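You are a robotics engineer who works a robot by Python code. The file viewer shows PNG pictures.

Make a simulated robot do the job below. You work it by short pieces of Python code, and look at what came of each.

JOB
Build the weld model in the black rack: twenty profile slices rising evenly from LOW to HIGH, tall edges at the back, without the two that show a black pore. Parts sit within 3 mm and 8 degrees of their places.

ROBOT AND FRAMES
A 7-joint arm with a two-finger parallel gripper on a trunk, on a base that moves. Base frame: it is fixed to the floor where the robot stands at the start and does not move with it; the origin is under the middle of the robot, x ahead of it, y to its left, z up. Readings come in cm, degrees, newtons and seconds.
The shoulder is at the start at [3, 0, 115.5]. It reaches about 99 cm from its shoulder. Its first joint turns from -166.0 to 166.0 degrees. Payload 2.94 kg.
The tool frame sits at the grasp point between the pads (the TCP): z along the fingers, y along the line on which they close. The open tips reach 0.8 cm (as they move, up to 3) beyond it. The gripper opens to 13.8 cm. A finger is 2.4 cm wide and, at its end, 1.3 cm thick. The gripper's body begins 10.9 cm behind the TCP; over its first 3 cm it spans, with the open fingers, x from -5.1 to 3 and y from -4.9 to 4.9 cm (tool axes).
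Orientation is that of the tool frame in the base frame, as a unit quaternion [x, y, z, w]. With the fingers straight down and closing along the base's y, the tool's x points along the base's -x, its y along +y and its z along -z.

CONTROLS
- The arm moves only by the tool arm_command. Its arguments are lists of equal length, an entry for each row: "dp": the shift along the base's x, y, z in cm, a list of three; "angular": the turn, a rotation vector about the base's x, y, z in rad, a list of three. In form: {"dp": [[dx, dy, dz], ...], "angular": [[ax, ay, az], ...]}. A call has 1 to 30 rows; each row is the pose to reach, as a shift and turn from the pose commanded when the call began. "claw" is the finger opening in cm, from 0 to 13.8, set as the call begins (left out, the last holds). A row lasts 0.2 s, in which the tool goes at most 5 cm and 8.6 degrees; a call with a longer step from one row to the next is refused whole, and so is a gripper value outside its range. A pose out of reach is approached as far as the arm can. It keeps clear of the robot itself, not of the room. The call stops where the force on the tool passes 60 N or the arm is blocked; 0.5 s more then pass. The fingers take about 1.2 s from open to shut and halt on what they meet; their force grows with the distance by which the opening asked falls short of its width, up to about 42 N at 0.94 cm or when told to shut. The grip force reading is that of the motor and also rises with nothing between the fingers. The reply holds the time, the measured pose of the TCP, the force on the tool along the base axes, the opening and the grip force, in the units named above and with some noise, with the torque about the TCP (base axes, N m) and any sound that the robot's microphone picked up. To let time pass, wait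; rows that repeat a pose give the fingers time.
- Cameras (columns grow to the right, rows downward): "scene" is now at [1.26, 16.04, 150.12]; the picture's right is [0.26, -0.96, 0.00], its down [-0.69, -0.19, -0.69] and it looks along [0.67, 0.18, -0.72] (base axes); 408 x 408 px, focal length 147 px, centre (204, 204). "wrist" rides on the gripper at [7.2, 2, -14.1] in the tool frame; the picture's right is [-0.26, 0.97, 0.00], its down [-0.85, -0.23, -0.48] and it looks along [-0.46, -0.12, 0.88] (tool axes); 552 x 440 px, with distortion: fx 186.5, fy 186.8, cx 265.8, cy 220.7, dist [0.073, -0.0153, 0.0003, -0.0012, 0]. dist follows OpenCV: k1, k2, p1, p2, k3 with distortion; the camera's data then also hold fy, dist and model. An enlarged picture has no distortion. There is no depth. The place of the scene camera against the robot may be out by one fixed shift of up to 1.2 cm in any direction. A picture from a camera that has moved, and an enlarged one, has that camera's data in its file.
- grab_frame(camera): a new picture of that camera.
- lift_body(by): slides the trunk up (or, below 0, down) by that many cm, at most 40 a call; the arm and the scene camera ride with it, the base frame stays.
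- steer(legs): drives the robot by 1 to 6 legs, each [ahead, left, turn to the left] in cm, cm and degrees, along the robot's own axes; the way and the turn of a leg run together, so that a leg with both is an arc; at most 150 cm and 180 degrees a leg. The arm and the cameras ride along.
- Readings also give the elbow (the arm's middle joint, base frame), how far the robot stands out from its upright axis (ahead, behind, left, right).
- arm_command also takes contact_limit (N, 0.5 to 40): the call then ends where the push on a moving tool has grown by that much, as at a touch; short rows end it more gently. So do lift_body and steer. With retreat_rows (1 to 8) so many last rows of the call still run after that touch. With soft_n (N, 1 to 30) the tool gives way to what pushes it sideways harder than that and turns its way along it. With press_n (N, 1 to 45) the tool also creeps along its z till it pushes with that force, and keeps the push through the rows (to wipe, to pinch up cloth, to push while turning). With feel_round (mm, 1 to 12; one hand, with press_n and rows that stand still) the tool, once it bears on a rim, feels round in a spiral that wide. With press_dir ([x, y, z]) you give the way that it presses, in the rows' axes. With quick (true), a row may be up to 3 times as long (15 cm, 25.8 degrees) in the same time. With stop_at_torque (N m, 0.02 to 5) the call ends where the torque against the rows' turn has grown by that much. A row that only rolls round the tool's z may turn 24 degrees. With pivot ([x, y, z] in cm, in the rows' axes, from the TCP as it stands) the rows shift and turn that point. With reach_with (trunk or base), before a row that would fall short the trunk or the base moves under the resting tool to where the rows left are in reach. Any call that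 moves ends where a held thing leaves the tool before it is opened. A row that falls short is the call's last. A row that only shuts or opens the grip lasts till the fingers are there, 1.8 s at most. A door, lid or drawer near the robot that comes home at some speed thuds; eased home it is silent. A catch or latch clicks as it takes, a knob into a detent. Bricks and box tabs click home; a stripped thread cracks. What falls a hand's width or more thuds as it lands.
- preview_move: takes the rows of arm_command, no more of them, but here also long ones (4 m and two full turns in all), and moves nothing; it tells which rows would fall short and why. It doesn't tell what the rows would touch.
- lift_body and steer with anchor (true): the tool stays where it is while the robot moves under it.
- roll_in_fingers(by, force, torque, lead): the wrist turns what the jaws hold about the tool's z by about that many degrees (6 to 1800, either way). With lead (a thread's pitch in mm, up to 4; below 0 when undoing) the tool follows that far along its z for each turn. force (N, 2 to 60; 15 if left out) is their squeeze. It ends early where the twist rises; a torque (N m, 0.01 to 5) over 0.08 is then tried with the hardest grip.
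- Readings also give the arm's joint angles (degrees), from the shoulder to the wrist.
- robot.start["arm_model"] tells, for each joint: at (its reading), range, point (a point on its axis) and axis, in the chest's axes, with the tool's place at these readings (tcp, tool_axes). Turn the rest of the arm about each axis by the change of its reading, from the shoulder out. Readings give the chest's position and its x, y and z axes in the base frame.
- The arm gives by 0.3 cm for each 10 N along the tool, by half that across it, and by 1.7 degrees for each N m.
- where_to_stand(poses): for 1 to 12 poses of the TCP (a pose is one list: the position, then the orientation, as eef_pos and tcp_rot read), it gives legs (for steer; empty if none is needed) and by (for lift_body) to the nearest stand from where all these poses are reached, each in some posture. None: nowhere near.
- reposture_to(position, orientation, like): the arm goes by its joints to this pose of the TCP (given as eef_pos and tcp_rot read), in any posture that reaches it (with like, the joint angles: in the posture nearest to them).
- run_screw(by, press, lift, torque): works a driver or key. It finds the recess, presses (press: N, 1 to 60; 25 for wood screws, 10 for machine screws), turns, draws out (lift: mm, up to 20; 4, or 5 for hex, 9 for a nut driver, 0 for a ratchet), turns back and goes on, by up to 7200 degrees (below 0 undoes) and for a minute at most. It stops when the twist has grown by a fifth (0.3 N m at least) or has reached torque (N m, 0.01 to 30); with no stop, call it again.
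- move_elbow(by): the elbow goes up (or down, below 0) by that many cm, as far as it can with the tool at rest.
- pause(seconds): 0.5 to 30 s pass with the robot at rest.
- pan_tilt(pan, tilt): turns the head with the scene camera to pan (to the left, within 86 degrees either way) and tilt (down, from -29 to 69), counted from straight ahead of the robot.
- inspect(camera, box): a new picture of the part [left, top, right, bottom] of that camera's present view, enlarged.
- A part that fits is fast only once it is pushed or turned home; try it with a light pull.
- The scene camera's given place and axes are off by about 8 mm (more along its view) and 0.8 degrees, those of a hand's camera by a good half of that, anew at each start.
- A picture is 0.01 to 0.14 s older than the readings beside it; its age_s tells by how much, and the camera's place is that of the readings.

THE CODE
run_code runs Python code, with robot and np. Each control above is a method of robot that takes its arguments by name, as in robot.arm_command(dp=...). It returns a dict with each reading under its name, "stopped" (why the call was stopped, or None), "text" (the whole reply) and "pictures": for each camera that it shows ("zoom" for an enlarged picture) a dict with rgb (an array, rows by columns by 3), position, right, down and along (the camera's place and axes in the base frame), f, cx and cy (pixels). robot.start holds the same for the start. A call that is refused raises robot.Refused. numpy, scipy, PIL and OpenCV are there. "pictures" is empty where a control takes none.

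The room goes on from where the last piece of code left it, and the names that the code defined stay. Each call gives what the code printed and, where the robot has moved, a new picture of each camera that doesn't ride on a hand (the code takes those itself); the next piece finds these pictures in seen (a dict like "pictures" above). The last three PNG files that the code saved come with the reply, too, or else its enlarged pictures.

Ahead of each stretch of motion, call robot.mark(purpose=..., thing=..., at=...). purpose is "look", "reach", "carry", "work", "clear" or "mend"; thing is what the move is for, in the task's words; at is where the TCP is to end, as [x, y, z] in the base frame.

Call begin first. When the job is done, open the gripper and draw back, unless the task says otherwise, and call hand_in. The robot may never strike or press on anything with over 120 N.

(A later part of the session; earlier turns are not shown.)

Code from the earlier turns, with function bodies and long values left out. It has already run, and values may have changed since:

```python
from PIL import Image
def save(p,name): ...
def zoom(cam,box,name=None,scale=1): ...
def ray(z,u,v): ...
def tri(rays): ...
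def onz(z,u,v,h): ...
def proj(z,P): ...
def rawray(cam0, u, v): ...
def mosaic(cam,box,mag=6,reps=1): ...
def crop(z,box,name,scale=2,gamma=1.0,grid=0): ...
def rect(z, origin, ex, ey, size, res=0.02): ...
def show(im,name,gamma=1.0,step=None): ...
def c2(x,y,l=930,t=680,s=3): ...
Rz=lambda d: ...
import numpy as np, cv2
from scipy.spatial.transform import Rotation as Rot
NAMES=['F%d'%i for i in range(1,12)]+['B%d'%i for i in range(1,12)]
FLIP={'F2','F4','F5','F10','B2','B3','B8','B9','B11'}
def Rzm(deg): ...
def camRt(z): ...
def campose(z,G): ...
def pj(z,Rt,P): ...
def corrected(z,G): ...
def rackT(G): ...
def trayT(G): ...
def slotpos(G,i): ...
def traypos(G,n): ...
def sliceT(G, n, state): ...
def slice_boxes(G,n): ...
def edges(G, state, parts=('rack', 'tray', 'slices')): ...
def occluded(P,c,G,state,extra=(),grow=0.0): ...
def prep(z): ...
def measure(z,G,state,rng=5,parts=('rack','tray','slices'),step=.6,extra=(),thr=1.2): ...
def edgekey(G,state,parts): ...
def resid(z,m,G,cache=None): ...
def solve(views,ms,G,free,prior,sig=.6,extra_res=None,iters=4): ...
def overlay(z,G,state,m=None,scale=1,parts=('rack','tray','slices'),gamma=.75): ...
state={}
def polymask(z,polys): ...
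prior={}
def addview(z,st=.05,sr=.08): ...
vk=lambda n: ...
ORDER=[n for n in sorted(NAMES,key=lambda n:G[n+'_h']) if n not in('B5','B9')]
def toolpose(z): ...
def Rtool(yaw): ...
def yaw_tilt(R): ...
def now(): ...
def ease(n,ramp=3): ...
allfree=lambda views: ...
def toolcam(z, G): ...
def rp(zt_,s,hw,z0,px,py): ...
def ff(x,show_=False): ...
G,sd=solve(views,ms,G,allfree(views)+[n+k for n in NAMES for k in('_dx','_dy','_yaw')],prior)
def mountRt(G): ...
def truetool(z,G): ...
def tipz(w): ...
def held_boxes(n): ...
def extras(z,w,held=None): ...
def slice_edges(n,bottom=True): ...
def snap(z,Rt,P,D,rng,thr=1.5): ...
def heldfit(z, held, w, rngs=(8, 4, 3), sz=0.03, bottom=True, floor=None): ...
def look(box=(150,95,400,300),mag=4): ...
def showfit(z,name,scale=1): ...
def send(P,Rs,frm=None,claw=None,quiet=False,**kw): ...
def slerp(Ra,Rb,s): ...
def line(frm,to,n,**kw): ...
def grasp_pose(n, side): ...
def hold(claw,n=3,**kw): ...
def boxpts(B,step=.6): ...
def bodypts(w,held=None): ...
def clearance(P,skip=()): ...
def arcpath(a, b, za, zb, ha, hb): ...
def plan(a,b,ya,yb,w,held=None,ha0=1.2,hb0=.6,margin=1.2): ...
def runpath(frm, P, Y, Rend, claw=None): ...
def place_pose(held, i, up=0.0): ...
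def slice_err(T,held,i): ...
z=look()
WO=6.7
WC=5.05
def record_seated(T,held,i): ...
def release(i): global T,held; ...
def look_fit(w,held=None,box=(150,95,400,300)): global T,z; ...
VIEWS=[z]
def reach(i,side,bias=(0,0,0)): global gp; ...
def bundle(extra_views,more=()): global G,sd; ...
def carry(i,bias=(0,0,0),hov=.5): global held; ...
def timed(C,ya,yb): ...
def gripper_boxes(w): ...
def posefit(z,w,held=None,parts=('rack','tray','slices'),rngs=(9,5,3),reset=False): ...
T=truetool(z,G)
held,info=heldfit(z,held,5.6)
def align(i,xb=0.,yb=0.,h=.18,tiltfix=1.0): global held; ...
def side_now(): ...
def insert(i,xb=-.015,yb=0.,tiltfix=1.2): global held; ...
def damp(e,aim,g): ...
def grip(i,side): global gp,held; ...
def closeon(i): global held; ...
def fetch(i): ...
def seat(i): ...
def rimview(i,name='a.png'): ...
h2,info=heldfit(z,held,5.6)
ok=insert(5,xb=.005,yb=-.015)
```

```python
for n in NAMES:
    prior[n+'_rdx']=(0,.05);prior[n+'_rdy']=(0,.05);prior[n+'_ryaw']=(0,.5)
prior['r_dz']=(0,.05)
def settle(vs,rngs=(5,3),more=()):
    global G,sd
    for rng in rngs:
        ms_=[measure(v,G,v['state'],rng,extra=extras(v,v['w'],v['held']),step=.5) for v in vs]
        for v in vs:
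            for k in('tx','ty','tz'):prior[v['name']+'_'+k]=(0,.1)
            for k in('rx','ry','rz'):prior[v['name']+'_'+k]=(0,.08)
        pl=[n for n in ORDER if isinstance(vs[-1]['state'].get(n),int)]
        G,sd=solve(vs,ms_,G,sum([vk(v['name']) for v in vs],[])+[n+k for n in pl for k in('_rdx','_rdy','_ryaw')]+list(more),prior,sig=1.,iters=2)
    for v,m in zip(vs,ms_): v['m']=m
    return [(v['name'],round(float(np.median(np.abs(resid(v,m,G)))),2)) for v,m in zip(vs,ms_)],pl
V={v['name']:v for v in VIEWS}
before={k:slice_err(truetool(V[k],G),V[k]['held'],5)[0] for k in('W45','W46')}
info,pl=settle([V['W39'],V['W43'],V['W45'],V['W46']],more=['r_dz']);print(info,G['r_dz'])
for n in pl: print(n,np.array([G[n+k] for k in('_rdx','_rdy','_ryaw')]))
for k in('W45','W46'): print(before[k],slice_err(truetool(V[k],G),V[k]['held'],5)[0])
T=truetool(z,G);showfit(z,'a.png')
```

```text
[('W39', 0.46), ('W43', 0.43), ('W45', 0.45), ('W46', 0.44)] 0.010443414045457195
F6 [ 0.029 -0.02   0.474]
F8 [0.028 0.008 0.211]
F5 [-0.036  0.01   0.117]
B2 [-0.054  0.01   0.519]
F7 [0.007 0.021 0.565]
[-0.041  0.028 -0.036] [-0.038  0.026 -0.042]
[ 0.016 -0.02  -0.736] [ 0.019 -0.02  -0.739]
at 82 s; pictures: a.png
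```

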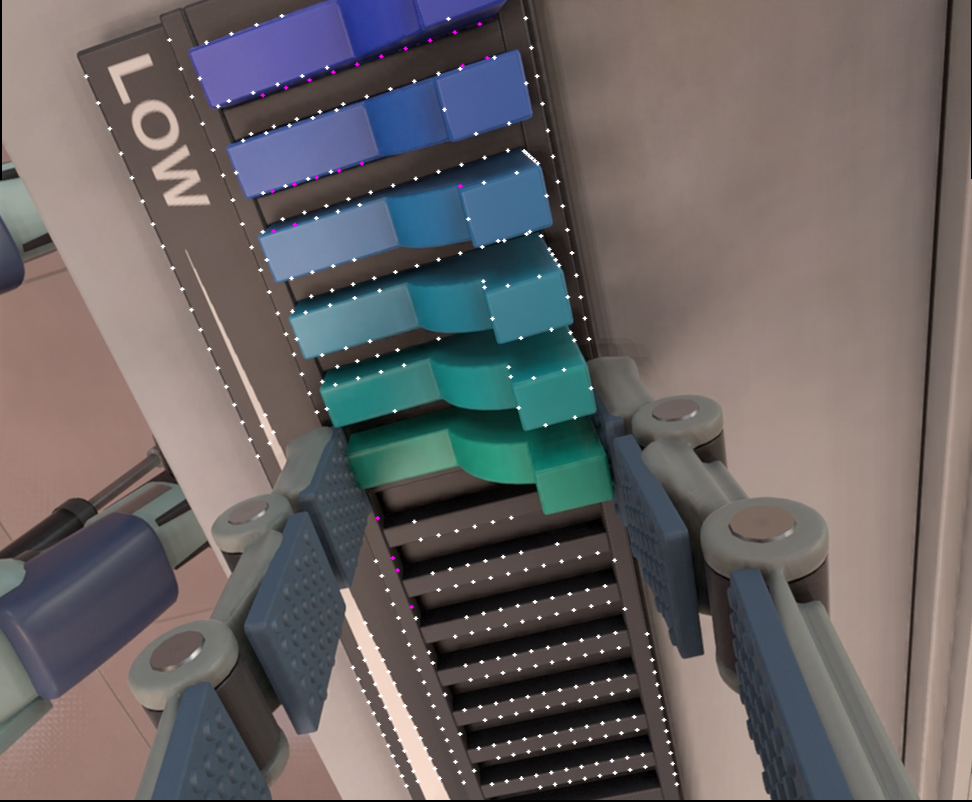

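```python
def fetch(i):
    global T
    release(i-1);look_fit(WO);settle([z]);T=truetool(z,G)
    s=side_now();reach(i,s)
    grip(i,s);showfit(z,'a.png')
    bias=np.array([0,-.05,0])
    if ORDER[i] in FLIP and s>0: bias=np.array([.13,-.2,0])
    carry(i,bias=bias);showfit(z,'b.png')
def seat(i):
    e,a=slice_err(T,held,i);b=damp(e,(0,0),.8)
    align(i,xb=b[0],yb=b[1],tiltfix=.7,h=.15)
    e,a=slice_err(T,held,i);b=damp(e,(0,0),.8)
    ok=insert(i,xb=b[0]+.003,yb=b[1]-.005)
    if not ok:
        e,a=slice_err(T,held,i)
        if max(abs(e[0]),abs(e[1]))>.2 or abs(e[2])>.15: raise RuntimeError('not seated')
        print('  rim touched; trimming')
        ok=insert(i,xb=-.3*e[0],yb=-.3*e[1]-.005)
    showfit(z,'c.png')
    if not ok: raise RuntimeError('not seated')
fetch(6);seat(6)
```

```text
t 82.3 stop None F [-0.1, -0.1, -0.5] tq [0.0, 0.0, 0.02] w 6.73 0.1
  fit W47 448 med 0.40 in 0.91 [-0.072  0.035 -0.036 -0.041 -0.027  0.051]
  plan ha 2.7 hb 4.2 e 8 3 len 39.0 apex 101.2 rows 19 clear 1.27
  t 86.4 stop None err [ 0.003  0.109 -0.175] F [0.0, 0.0, -0.2] w 6.69 0.1 j [-2.6, 52.1, -7.7, 66.7, 7.0, 61.6, 83.2]
  fit W48 221 med 0.23 in 0.94 [ 0.026 -0.073  0.034 -0.071 -0.049  0.037]
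  arrival [ 0.046  0.018 -0.133] yaw 0.14 [ 0.041 -0.055]
  fit W49 202 med 0.26 in 0.91 [ 0.093  0.073 -0.162 -0.023  0.013  0.039]
  at grasp [ 0.091 -0.087  0.031] yaw 0.14
  t 88.2 stop None F [-0.5, -0.3, 0.5] tq [0.02, -0.05, 0.0] w 5.63 20.6
  fit W50 181 med 0.21 in 0.94 [ 0.09   0.076 -0.161 -0.026  0.009  0.04 ]
  held [0.42  0.058 2.66 ] (45, 0.5758278424524249, array([-0.001,  0.124, -0.012, -0.694, -0.249,  0.139]))
  plan ha 2.7 hb 1.3 e 8 8 len 37.4 apex 101.8 rows 17 clear 1.28
  t 91.9 stop None err [ 0.046 -0.058  0.074] F [0.4, -0.2, 0.4] w 5.63 20.0 j [-15.3, 17.0, -8.1, 129.3, 3.5, 34.1, 91.8]
  fit W51 448 med 0.36 in 0.93 [-0.071  0.128 -0.016 -0.111 -0.072  0.047]
  arrival [-0.002  0.042  0.071] held [0.437 0.04  2.648] (56, 0.1934744989787134, array([ 0.018, -0.017, -0.012, -0.069,  0.275, -0.176]))
  slice [-0.004 -0.006  0.591] [-0.051 -0.285 -0.1  ]
  fit W52 425 med 0.40 in 0.94 [ 0.015  0.061  0.014 -0.09  -0.064  0.041]
  aligned t 92.7 F [-0.4, 1.1, 2.3] slice [-0.168  0.077  0.087] [-0.173 -0.419 -0.098]
  fit W53 400 med 0.41 in 0.92 [ 0.081  0.031 -0.038 -0.14  -0.061 -0.054]
  insert t 93.8 stop False F [-1.0, 3.2, 1.7] slice [ 0.036 -0.036 -0.653] [ 0.127 -0.521  0.051]
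at 94 s; pictures: scene, a.png, b.png, c.png
```

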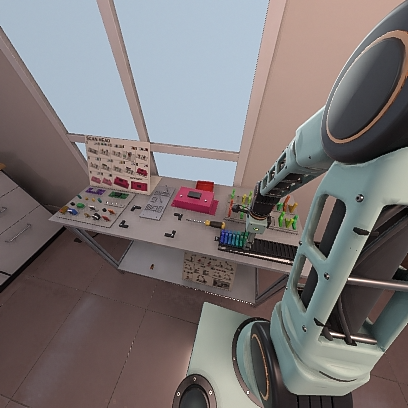

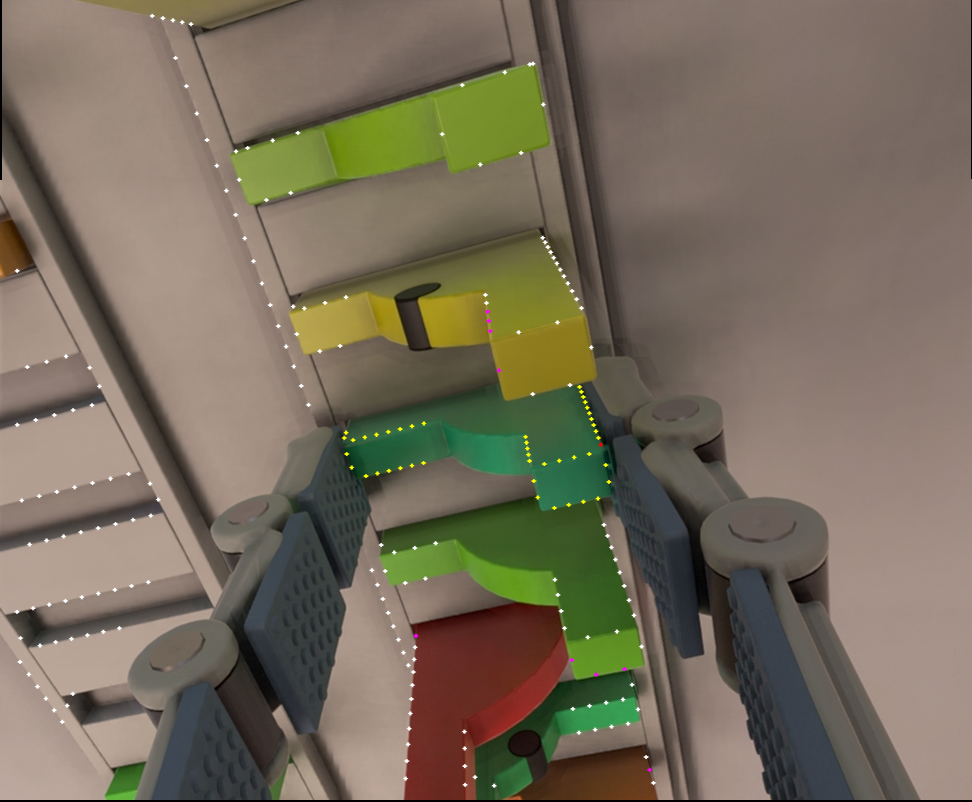

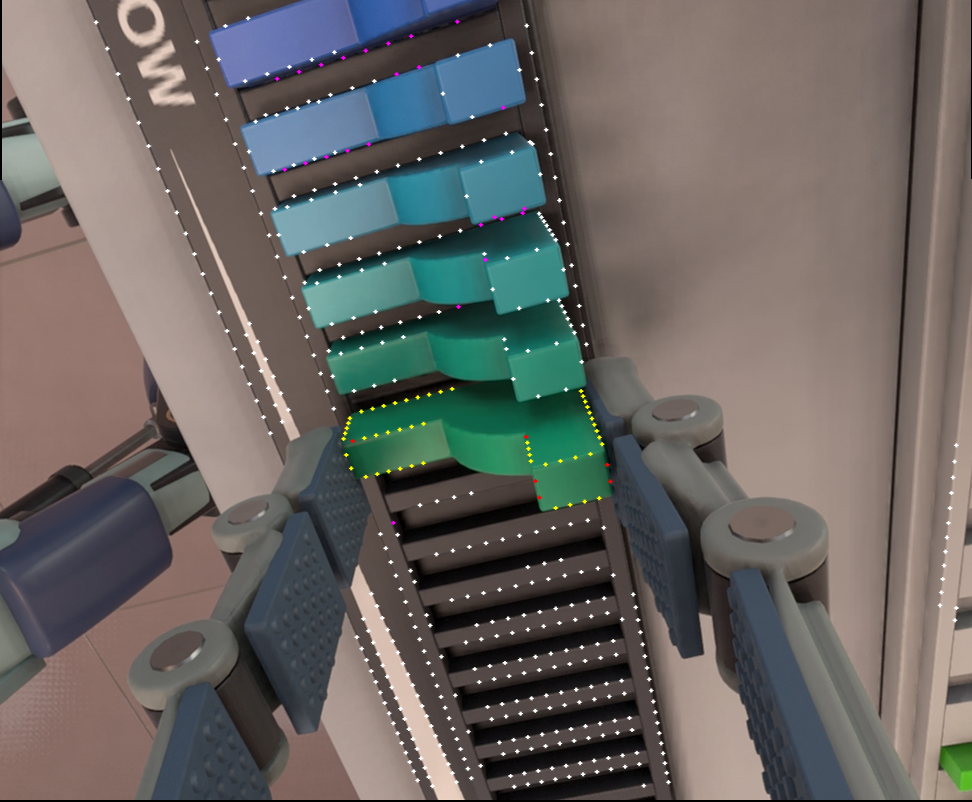

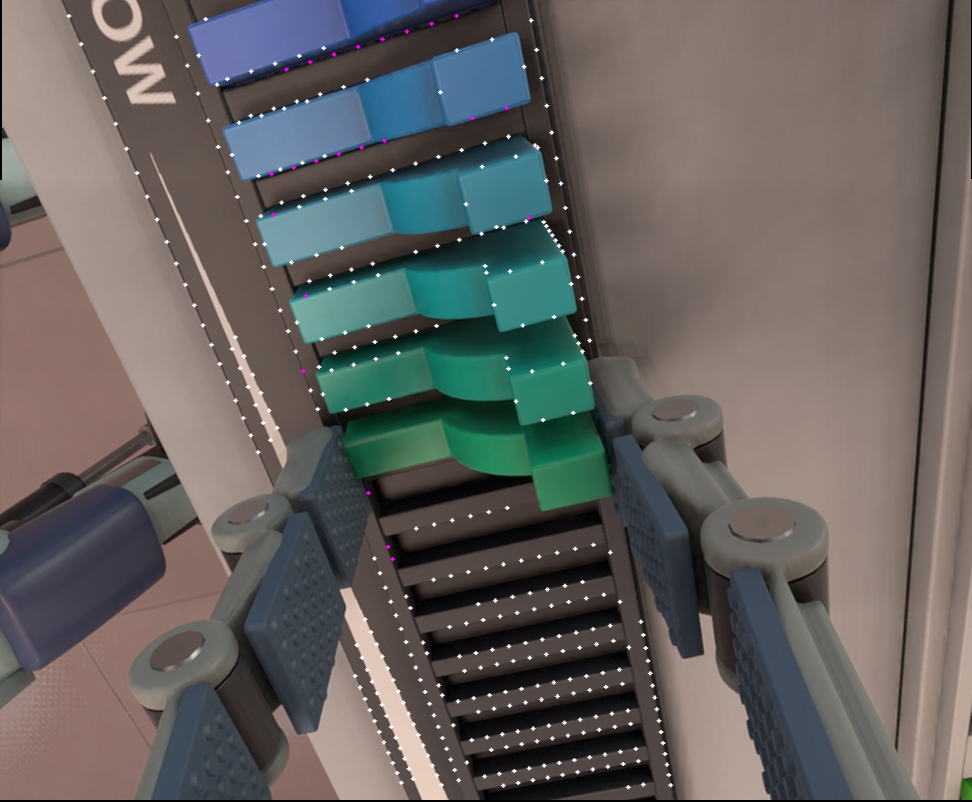

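```python
def seat(i):
    e,a=slice_err(T,held,i);b=damp(e,(0,0),.8)
    align(i,xb=b[0],yb=b[1],tiltfix=.7,h=.22)
    e,a=slice_err(T,held,i);b=damp(e,(0,0),.75)
    ok=insert(i,xb=b[0]+.003,yb=b[1]-.005)
    if not ok:
        e,a=slice_err(T,held,i)
        if max(abs(e[0]),abs(e[1]))>.2 or abs(e[2])>.15: raise RuntimeError('not seated')
        print('  rim touched; trimming')
        ok=insert(i,xb=-.3*e[0],yb=-.3*e[1]-.005)
    showfit(z,'c.png')
    if not ok: raise RuntimeError('not seated')
fetch(7);seat(7)
```

```text
t 94.5 stop None F [-0.1, 0.1, -0.7] tq [0.01, 0.01, 0.03] w 6.73 0.6
  fit W54 450 med 0.44 in 0.90 [-0.007  0.067 -0.002 -0.076 -0.01   0.027]
  plan ha 1.2 hb 2.7 e 3 8 len 35.3 apex 100.4 rows 17 clear 1.82
  t 98.1 stop None err [0.035 0.119 0.114] F [0.3, 0.4, -0.1] w 6.73 0.0 j [11.8, 40.5, -10.2, 89.0, 8.1, 51.3, 64.2]
  fit W55 163 med 0.48 in 0.87 [-0.037 -0.055 -0.076 -0.068 -0.037  0.074]
  arrival [0.017 0.045 0.046] yaw 0.03 [-0.29  0.18]
  fit W56 150 med 0.46 in 0.88 [ 0.043 -0.031 -0.04  -0.028 -0.044  0.039]
  at grasp [ 0.077  0.016 -0.055] yaw 0.06
  t 99.6 stop None F [1.1, -0.2, 0.5] tq [0.03, 0.01, 0.02] w 5.62 21.3
  fit W57 123 med 0.40 in 0.88 [ 0.041 -0.018 -0.037 -0.036 -0.051  0.028]
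  held [0.32  0.018 2.574] (48, 0.4545979927032304, array([ 0.035,  0.104, -0.006,  0.003,  0.63 , -0.761]))
  plan ha 7.2 hb 1.3 e 3 3 len 37.6 apex 101.3 rows 19 clear 1.31
  t 103.5 stop None err [-0.149 -0.003  0.11 ] F [-0.4, 0.0, 0.6] w 5.62 21.2 j [-11.5, 16.7, -7.1, 129.8, 3.9, 33.6, 88.8]
  fit W58 443 med 0.40 in 0.95 [ 0.031  0.075 -0.024 -0.076 -0.038  0.046]
  arrival [-0.102  0.053  0.094] held [0.303 0.033 2.563] (55, 0.19430259321592946, array([-0.017,  0.015, -0.011,  0.006,  0.149,  0.339]))
  slice [-0.094 -0.013  0.616] [ 0.054  0.107 -0.177]
  fit W59 420 med 0.41 in 0.94 [-0.089  0.042 -0.039 -0.031 -0.016  0.018]
  aligned t 104.2 F [-0.3, -0.2, 0.1] slice [-0.079 -0.024  0.08 ] [-0.101  0.066 -0.222]
  fit W60 393 med 0.42 in 0.94 [-0.053  0.043 -0.19  -0.047 -0.053  0.045]
  insert t 105.3 stop False F [0.1, -1.9, 0.5] slice [ 0.004  0.032 -0.664] [-0.223  0.14  -0.113]
at 105 s; pictures: scene, a.png, b.png, c.png
```

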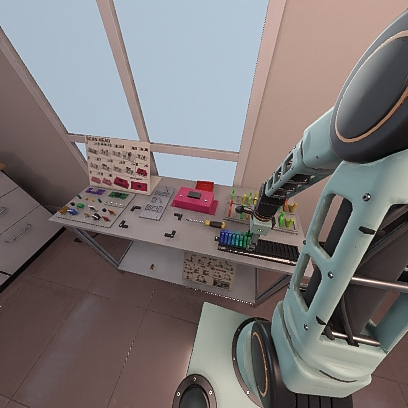

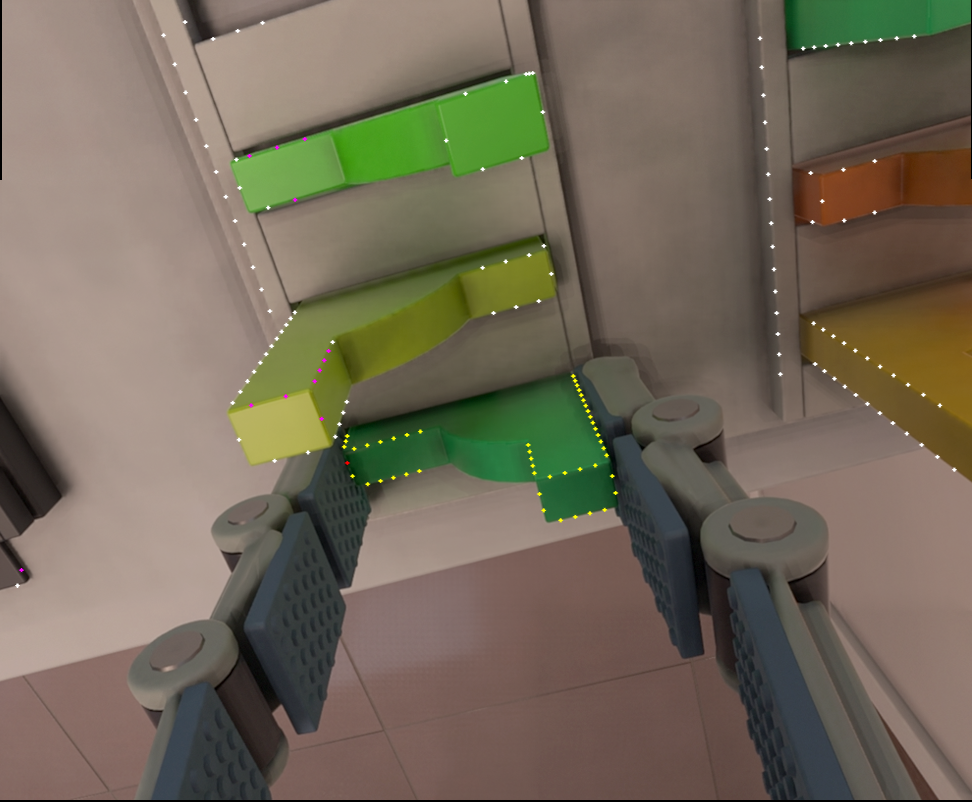

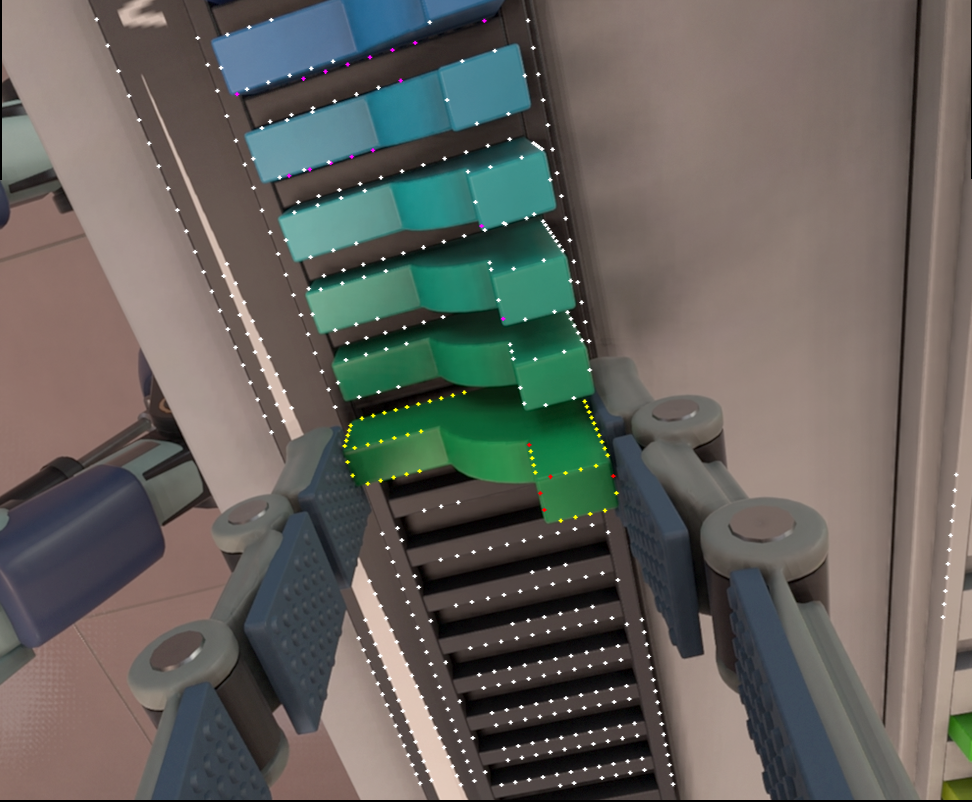

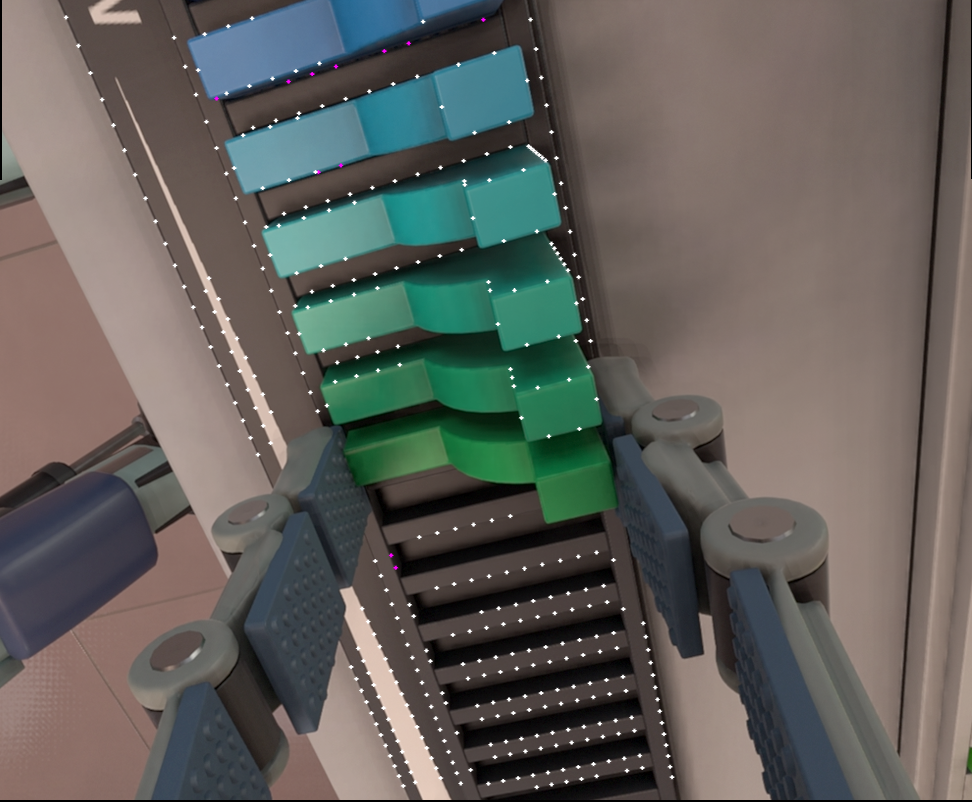

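```python
fetch(8);seat(8)
```

```text
t 106.0 stop None F [0.2, -0.6, -0.4] tq [-0.02, 0.02, 0.01] w 6.71 0.2
  fit W61 447 med 0.40 in 0.94 [-0.056  0.044 -0.189 -0.045 -0.05   0.047]
  plan ha 1.2 hb 2.7 e 4 11 len 27.0 apex 102.0 rows 14 clear 1.61
  t 109.1 stop None err [ 0.052 -0.116 -0.068] F [0.2, -0.5, 0.7] w 6.71 0.1 j [-12.2, 36.4, -5.3, 96.2, 4.6, 47.5, 93.4]
  fit W62 281 med 0.17 in 0.95 [ 0.079  0.077  0.002  0.027 -0.025 -0.01 ]
  arrival [ 0.135 -0.032 -0.07 ] yaw 0.34 [ 0.287 -0.174]
  fit W63 267 med 0.21 in 0.97 [-0.006  0.028 -0.114  0.008  0.008  0.054]
  at grasp [-0.068 -0.033  0.074] yaw -0.21
  t 111.0 stop None F [0.2, -0.9, 0.9] tq [-0.02, -0.01, 0.0] w 5.58 20.7
  fit W64 253 med 0.24 in 0.96 [-0.004  0.019 -0.114  0.014  0.01   0.071]
  held [0.365 0.035 2.695] (49, 0.3171646688369475, array([ 0.014, -0.035, -0.001,  0.07 ,  0.455, -0.489]))
  plan ha 2.7 hb 2.8 e 11 4 len 28.7 apex 102.3 rows 15 clear 1.41
  t 114.4 stop None err [0.093 0.099 0.209] F [0.1, -0.5, -1.1] w 5.58 21.0 j [-9.6, 17.0, -8.0, 129.1, 4.1, 34.6, 86.0]
  fit W65 445 med 0.34 in 0.92 [-0.069 -0.003 -0.149 -0.116 -0.03   0.043]
  arrival [0.037 0.067 0.075] held [0.376 0.042 2.678] (55, 0.23403495902437643, array([ 0.011,  0.007, -0.017, -0.106,  0.319,  0.13 ]))
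  slice [0.037 0.02  0.6  ] [ 0.138  0.018 -0.028]
  fit W66 431 med 0.41 in 0.92 [-0.022  0.013 -0.065 -0.1   -0.024 -0.012]
  aligned t 115.3 F [0.1, 0.3, -0.6] slice [-0.037 -0.078  0.25 ] [-0.107  0.007 -0.094]
  fit W67 391 med 0.40 in 0.92 [-0.043  0.048 -0.178 -0.077 -0.047  0.043]
  insert t 116.4 stop False F [-1.5, -0.5, 0.2] slice [ 0.034  0.032 -0.696] [-0.134  0.144 -0.026]
at 116 s; pictures: scene, a.png, b.png, c.png
```

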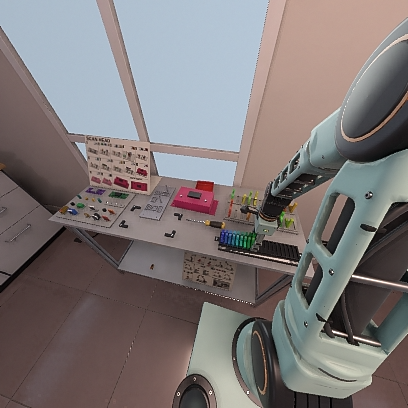

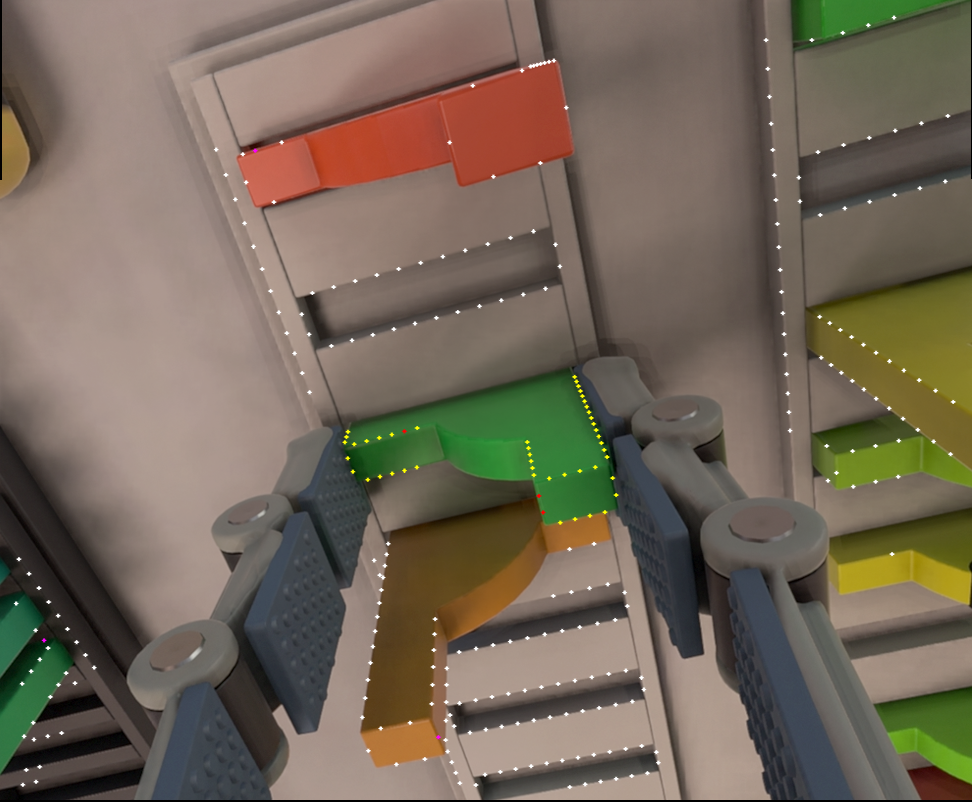

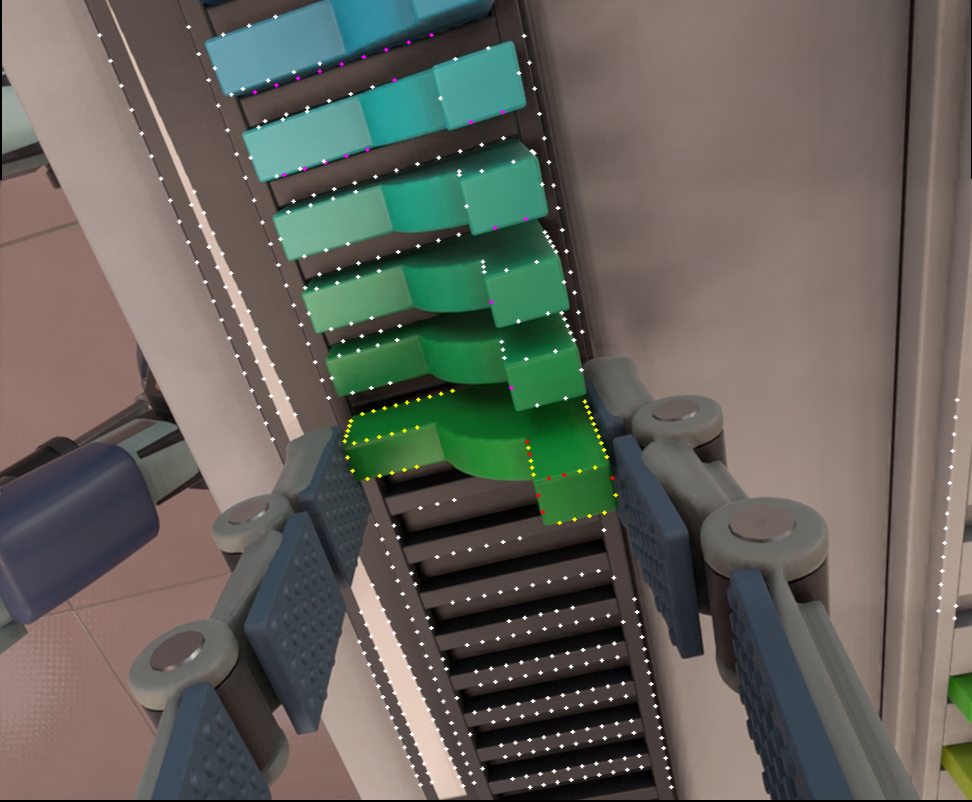

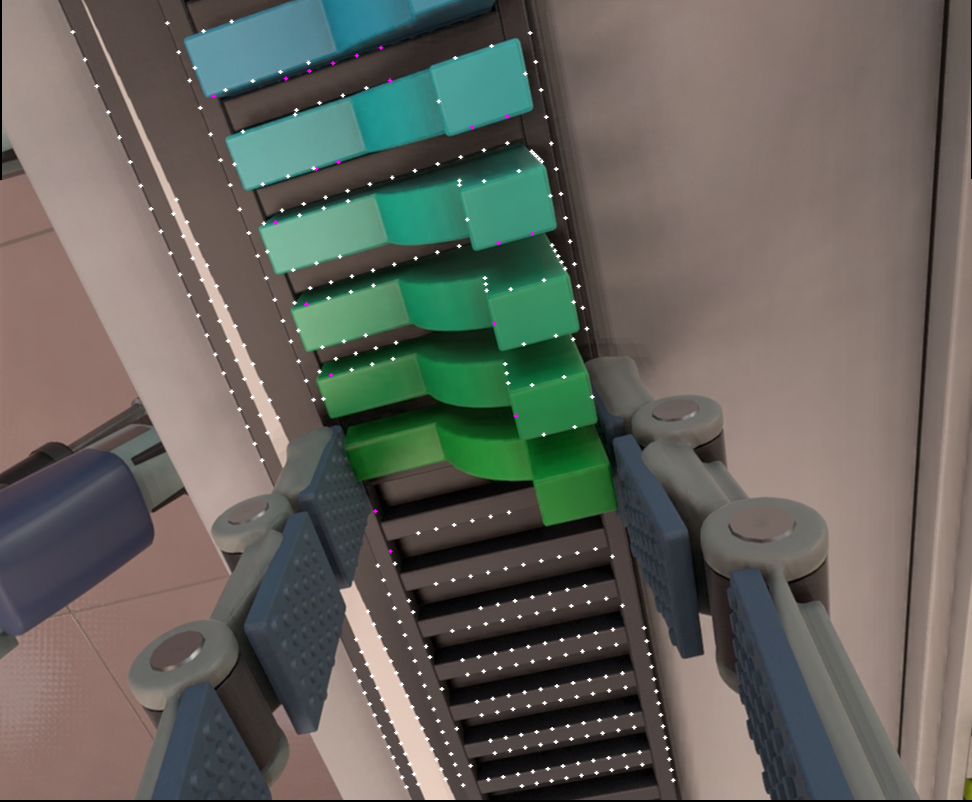

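```python
fetch(9);seat(9)
```

```text
t 117.0 stop None F [0.6, -0.6, -0.3] tq [-0.04, 0.03, 0.0] w 6.71 0.8
  fit W68 453 med 0.43 in 0.90 [-0.073 -0.058 -0.08  -0.036  0.015  0.036]
  plan ha 1.2 hb 4.2 e 8 8 len 40.5 apex 102.7 rows 18 clear 1.49
  t 120.9 stop None err [ 0.006 -0.155 -0.1  ] F [0.0, -0.1, -0.2] w 6.71 0.1 j [-16.0, 54.5, -6.5, 61.8, 5.9, 64.1, 98.7]
  fit W69 140 med 0.27 in 0.94 [ 0.109  0.088 -0.022 -0.039 -0.047 -0.014]
  arrival [ 0.125 -0.075 -0.118] yaw -0.06 [-0.011  0.077]
  fit W70 120 med 0.27 in 0.93 [ 0.027  0.031 -0.174 -0.008 -0.02  -0.   ]
  at grasp [-0.004 -0.018  0.018] yaw -0.15
  t 122.6 stop None F [-0.4, -0.4, -0.3] tq [0.04, 0.01, 0.03] w 5.6 20.2
  fit W71 102 med 0.27 in 0.94 [ 0.016  0.021 -0.173  0.014 -0.023  0.007]
  held [0.369 0.038 2.611] (49, 0.23581865095086438, array([-0.005,  0.03 ,  0.003, -0.087,  0.144,  0.077]))
  plan ha 4.2 hb 2.8 e 8 8 len 42.8 apex 103.3 rows 19 clear 1.40
  t 126.8 stop None err [-0.095  0.018  0.041] F [-0.2, -1.1, 0.3] w 5.6 20.7 j [-7.4, 17.1, -8.8, 129.5, 4.6, 34.1, 82.6]
  fit W72 425 med 0.40 in 0.95 [-0.065 -0.009 -0.07  -0.068 -0.058  0.083]
  arrival [-0.135 -0.011 -0.022] held [0.385 0.038 2.605] (56, 0.17780309888927426, array([ 0.016, -0.001, -0.007, -0.058,  0.429, -0.151]))
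  slice [-0.155 -0.035  0.495] [ 0.382  0.263 -0.032]
  fit W73 412 med 0.42 in 0.94 [-0.036 -0.025 -0.06  -0.09  -0.045 -0.018]
  aligned t 127.4 F [-0.8, 1.0, 0.3] slice [-0.081 -0.014  0.215] [0.037 0.237 0.101]
  fit W74 398 med 0.44 in 0.93 [ 0.035 -0.049 -0.069 -0.039 -0.031 -0.005]
  insert t 128.5 stop False F [0.6, -0.1, -0.8] slice [-0.044 -0.015 -0.691] [0.042 0.058 0.106]
at 129 s; pictures: scene, a.png, b.png, c.png
```

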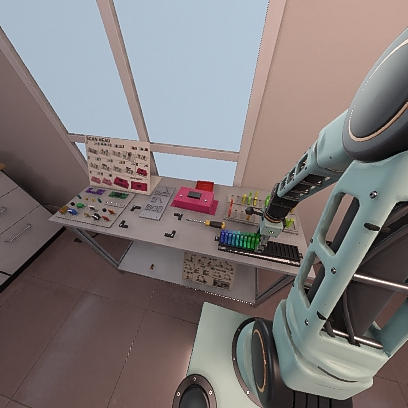

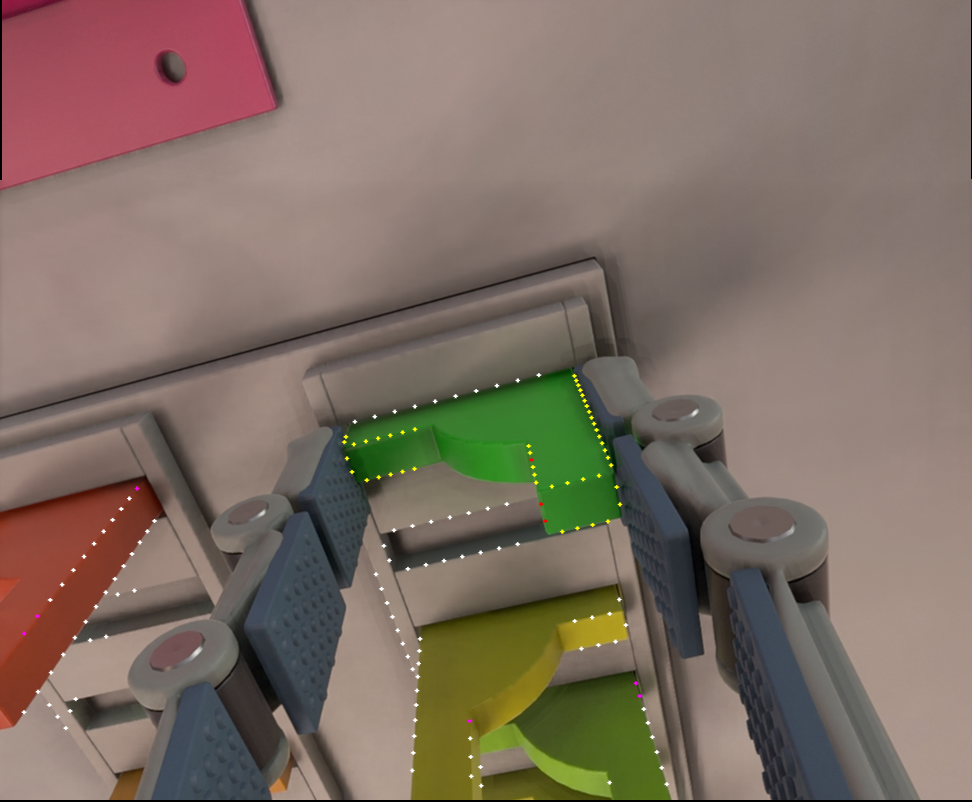

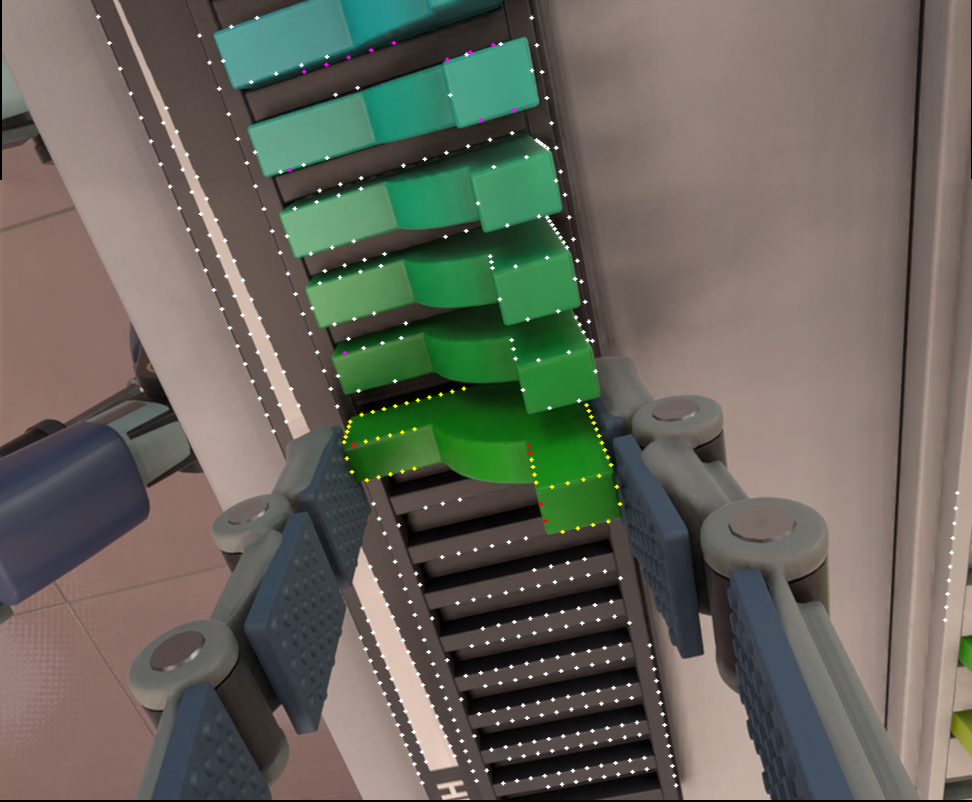

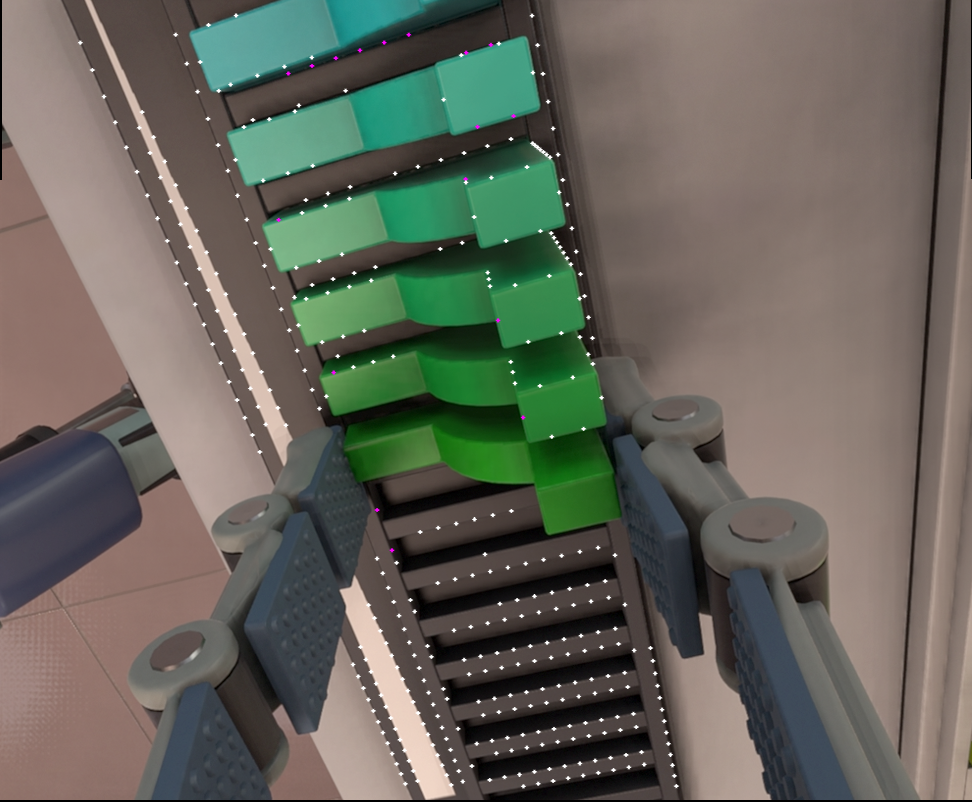

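```python
fetch(10);seat(10)
```

```text
t 129.1 stop None F [0.0, -0.5, -0.7] tq [0.03, 0.02, 0.02] w 6.7 0.1
  fit W75 453 med 0.42 in 0.92 [ 0.018  0.004 -0.119 -0.061 -0.046  0.063]
  plan ha 1.2 hb 4.2 e 3 3 len 27.3 apex 99.4 rows 16 clear 1.28
  t 132.6 stop None err [0.131 0.111 0.149] F [0.9, 0.5, -0.2] w 6.7 0.0 j [4.8, 38.2, -10.6, 93.2, 8.5, 49.5, 70.2]
  fit W76 265 med 0.37 in 0.91 [-0.007 -0.062 -0.089 -0.002 -0.048 -0.006]
  arrival [0.135 0.049 0.06 ] yaw 0.02 [-0.102  0.188]
  fit W77 240 med 0.39 in 0.90 [ 0.021 -0.099 -0.056 -0.072 -0.002  0.088]
  at grasp [ 0.095 -0.021  0.088] yaw 0.01
  t 134.4 stop None F [0.4, -0.3, 1.0] tq [-0.01, 0.03, 0.02] w 5.6 20.7
  fit W78 240 med 0.36 in 0.94 [-0.081 -0.024 -0.138  0.003 -0.004  0.109]
  held [0.393 0.031 2.707] (51, 0.35660035052573896, array([ 0.024,  0.121, -0.006, -0.399,  0.447, -0.57 ]))
  plan ha 1.2 hb 1.3 e 3 3 len 22.9 apex 97.5 rows 13 clear 1.96
  t 137.3 stop None err [-0.16   0.068 -0.139] F [0.4, 0.2, -0.4] w 5.6 21.1 j [-6.6, 17.0, -10.8, 129.7, 5.7, 33.6, 79.0]
  fit W79 428 med 0.39 in 0.92 [-0.008  0.007  0.028 -0.09  -0.015  0.057]
  arrival [-0.156  0.052 -0.099] held [0.39  0.029 2.692] (53, 0.286683340085383, array([-0.004, -0.002, -0.016, -0.116, -0.061,  0.279]))
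  slice [-0.166  0.004  0.426] [-0.08   0.046 -0.291]
  fit W80 431 med 0.40 in 0.94 [-0.002 -0.04  -0.078 -0.06   0.032  0.081]
  aligned t 138.2 F [-0.1, -0.9, -0.7] slice [ 0.086 -0.028  0.238] [-0.22   0.043  0.141]
  fit W81 406 med 0.44 in 0.93 [ 0.072  0.028 -0.017  0.005 -0.009  0.101]
  insert t 139.8 stop True F [0.5, -0.3, 0.2] slice [ 0.006  0.025 -0.732] [-0.223 -0.012  0.111]
at 140 s; pictures: scene, a.png, b.png, c.png
```

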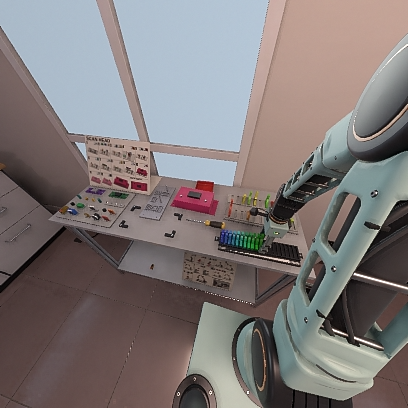

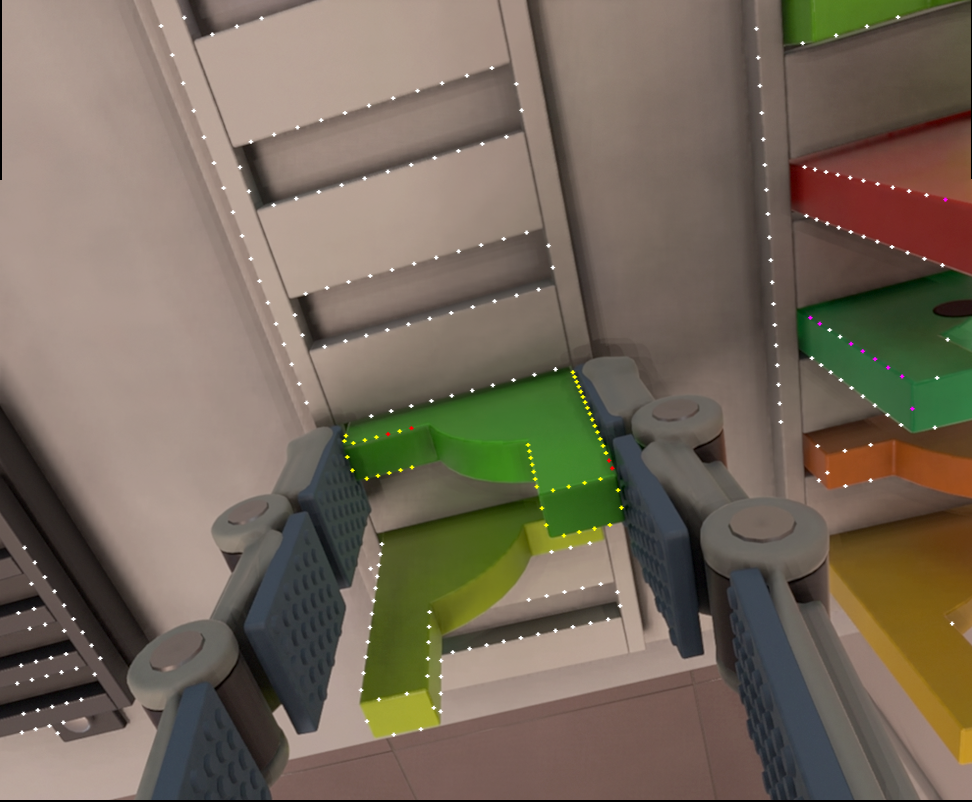

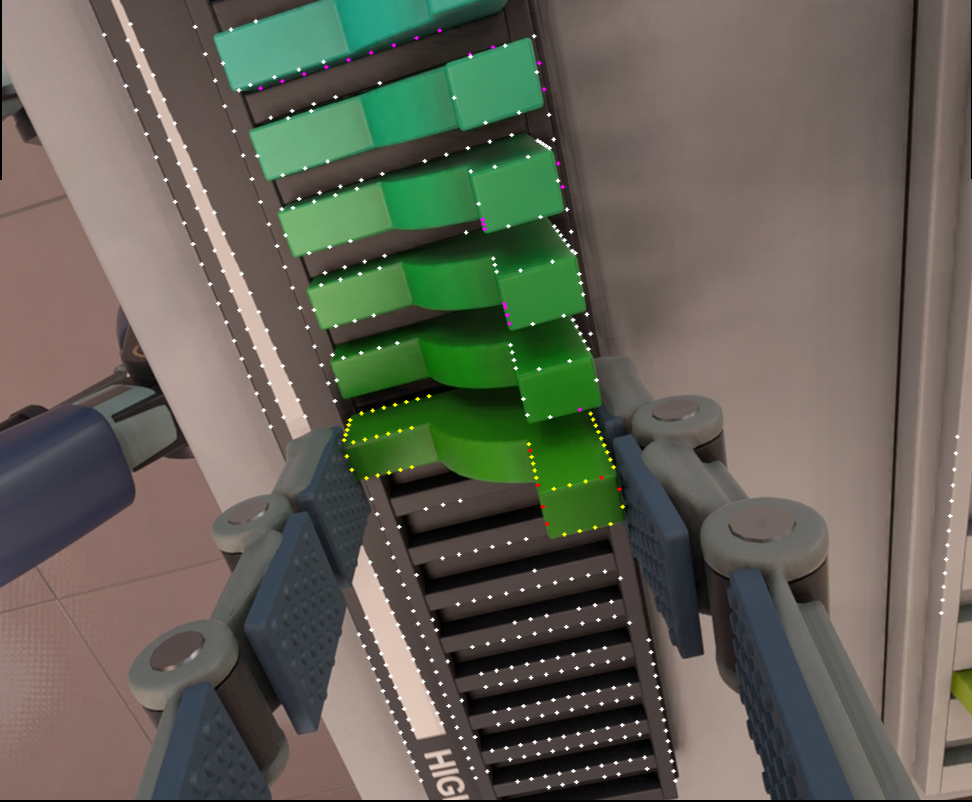

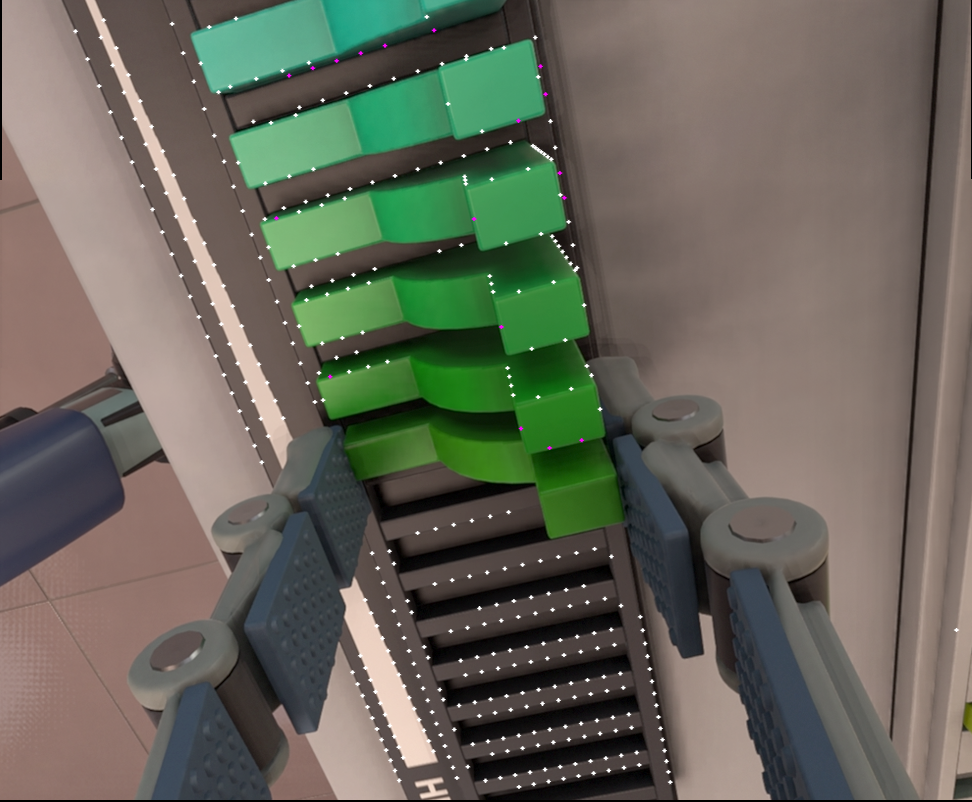

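```python
fetch(11);seat(11)
```

```text
t 140.4 stop None F [0.9, 0.0, 0.7] tq [0.01, 0.01, -0.01] w 6.67 0.0
  fit W82 432 med 0.44 in 0.92 [ 0.067  0.032 -0.013  0.012 -0.023  0.1  ]
  plan ha 2.7 hb 4.2 e 8 3 len 37.6 apex 101.3 rows 18 clear 1.49
  t 144.4 stop None err [-0.052 -0.062  0.068] F [0.3, -0.6, 0.6] w 6.73 0.1 j [-0.8, 52.6, -10.4, 65.8, 9.7, 62.5, 78.8]
  fit W83 221 med 0.24 in 0.95 [-0.02  -0.054 -0.054 -0.032 -0.043 -0.02 ]
  arrival [-0.064 -0.123  0.018] yaw 0.04 [0.321 0.069]
  fit W84 197 med 0.20 in 0.93 [ 0.071  0.037 -0.073 -0.088 -0.081 -0.058]
  at grasp [ 0.072  0.026 -0.023] yaw 0.02
  t 145.9 stop None F [-0.3, 0.5, 0.8] tq [0.0, -0.05, 0.01] w 5.61 20.8
  fit W85 172 med 0.19 in 0.98 [ 0.065  0.041 -0.067 -0.08  -0.099 -0.059]
  held [0.31  0.019 2.604] (51, 0.43872592196721905, array([ 0.014,  0.09 , -0.008, -0.109,  0.464, -0.417]))
  plan ha 1.2 hb 2.8 e 3 8 len 34.5 apex 100.7 rows 17 clear 1.32
  t 149.7 stop None err [ 0.025 -0.033  0.004] F [-0.4, 0.2, -0.3] w 5.61 20.1 j [-6.1, 17.7, -13.0, 128.7, 6.7, 34.3, 75.5]
  fit W86 435 med 0.43 in 0.92 [-0.003  0.087 -0.02  -0.138 -0.036 -0.017]
  arrival [0.028 0.02  0.002] held [0.313 0.035 2.583] (53, 0.31537276116947727, array([ 0.003,  0.016, -0.021, -0.049, -0.06 ,  0.229]))
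  slice [ 0.033 -0.029  0.533] [-0.064  0.132 -0.204]
  fit W87 422 med 0.47 in 0.92 [-0.03   0.001 -0.148 -0.102 -0.012 -0.019]
  aligned t 150.3 F [-0.4, 0.4, -0.2] slice [-0.054 -0.049  0.272] [-0.194  0.02  -0.253]
  fit W88 392 med 0.44 in 0.92 [ 0.004 -0.053 -0.071 -0.039 -0.009  0.099]
  insert t 151.9 stop True F [0.5, -0.1, 0.2] slice [ 0.036  0.026 -0.713] [-0.213 -0.065  0.206]
at 152 s; pictures: scene, a.png, b.png, c.png
```

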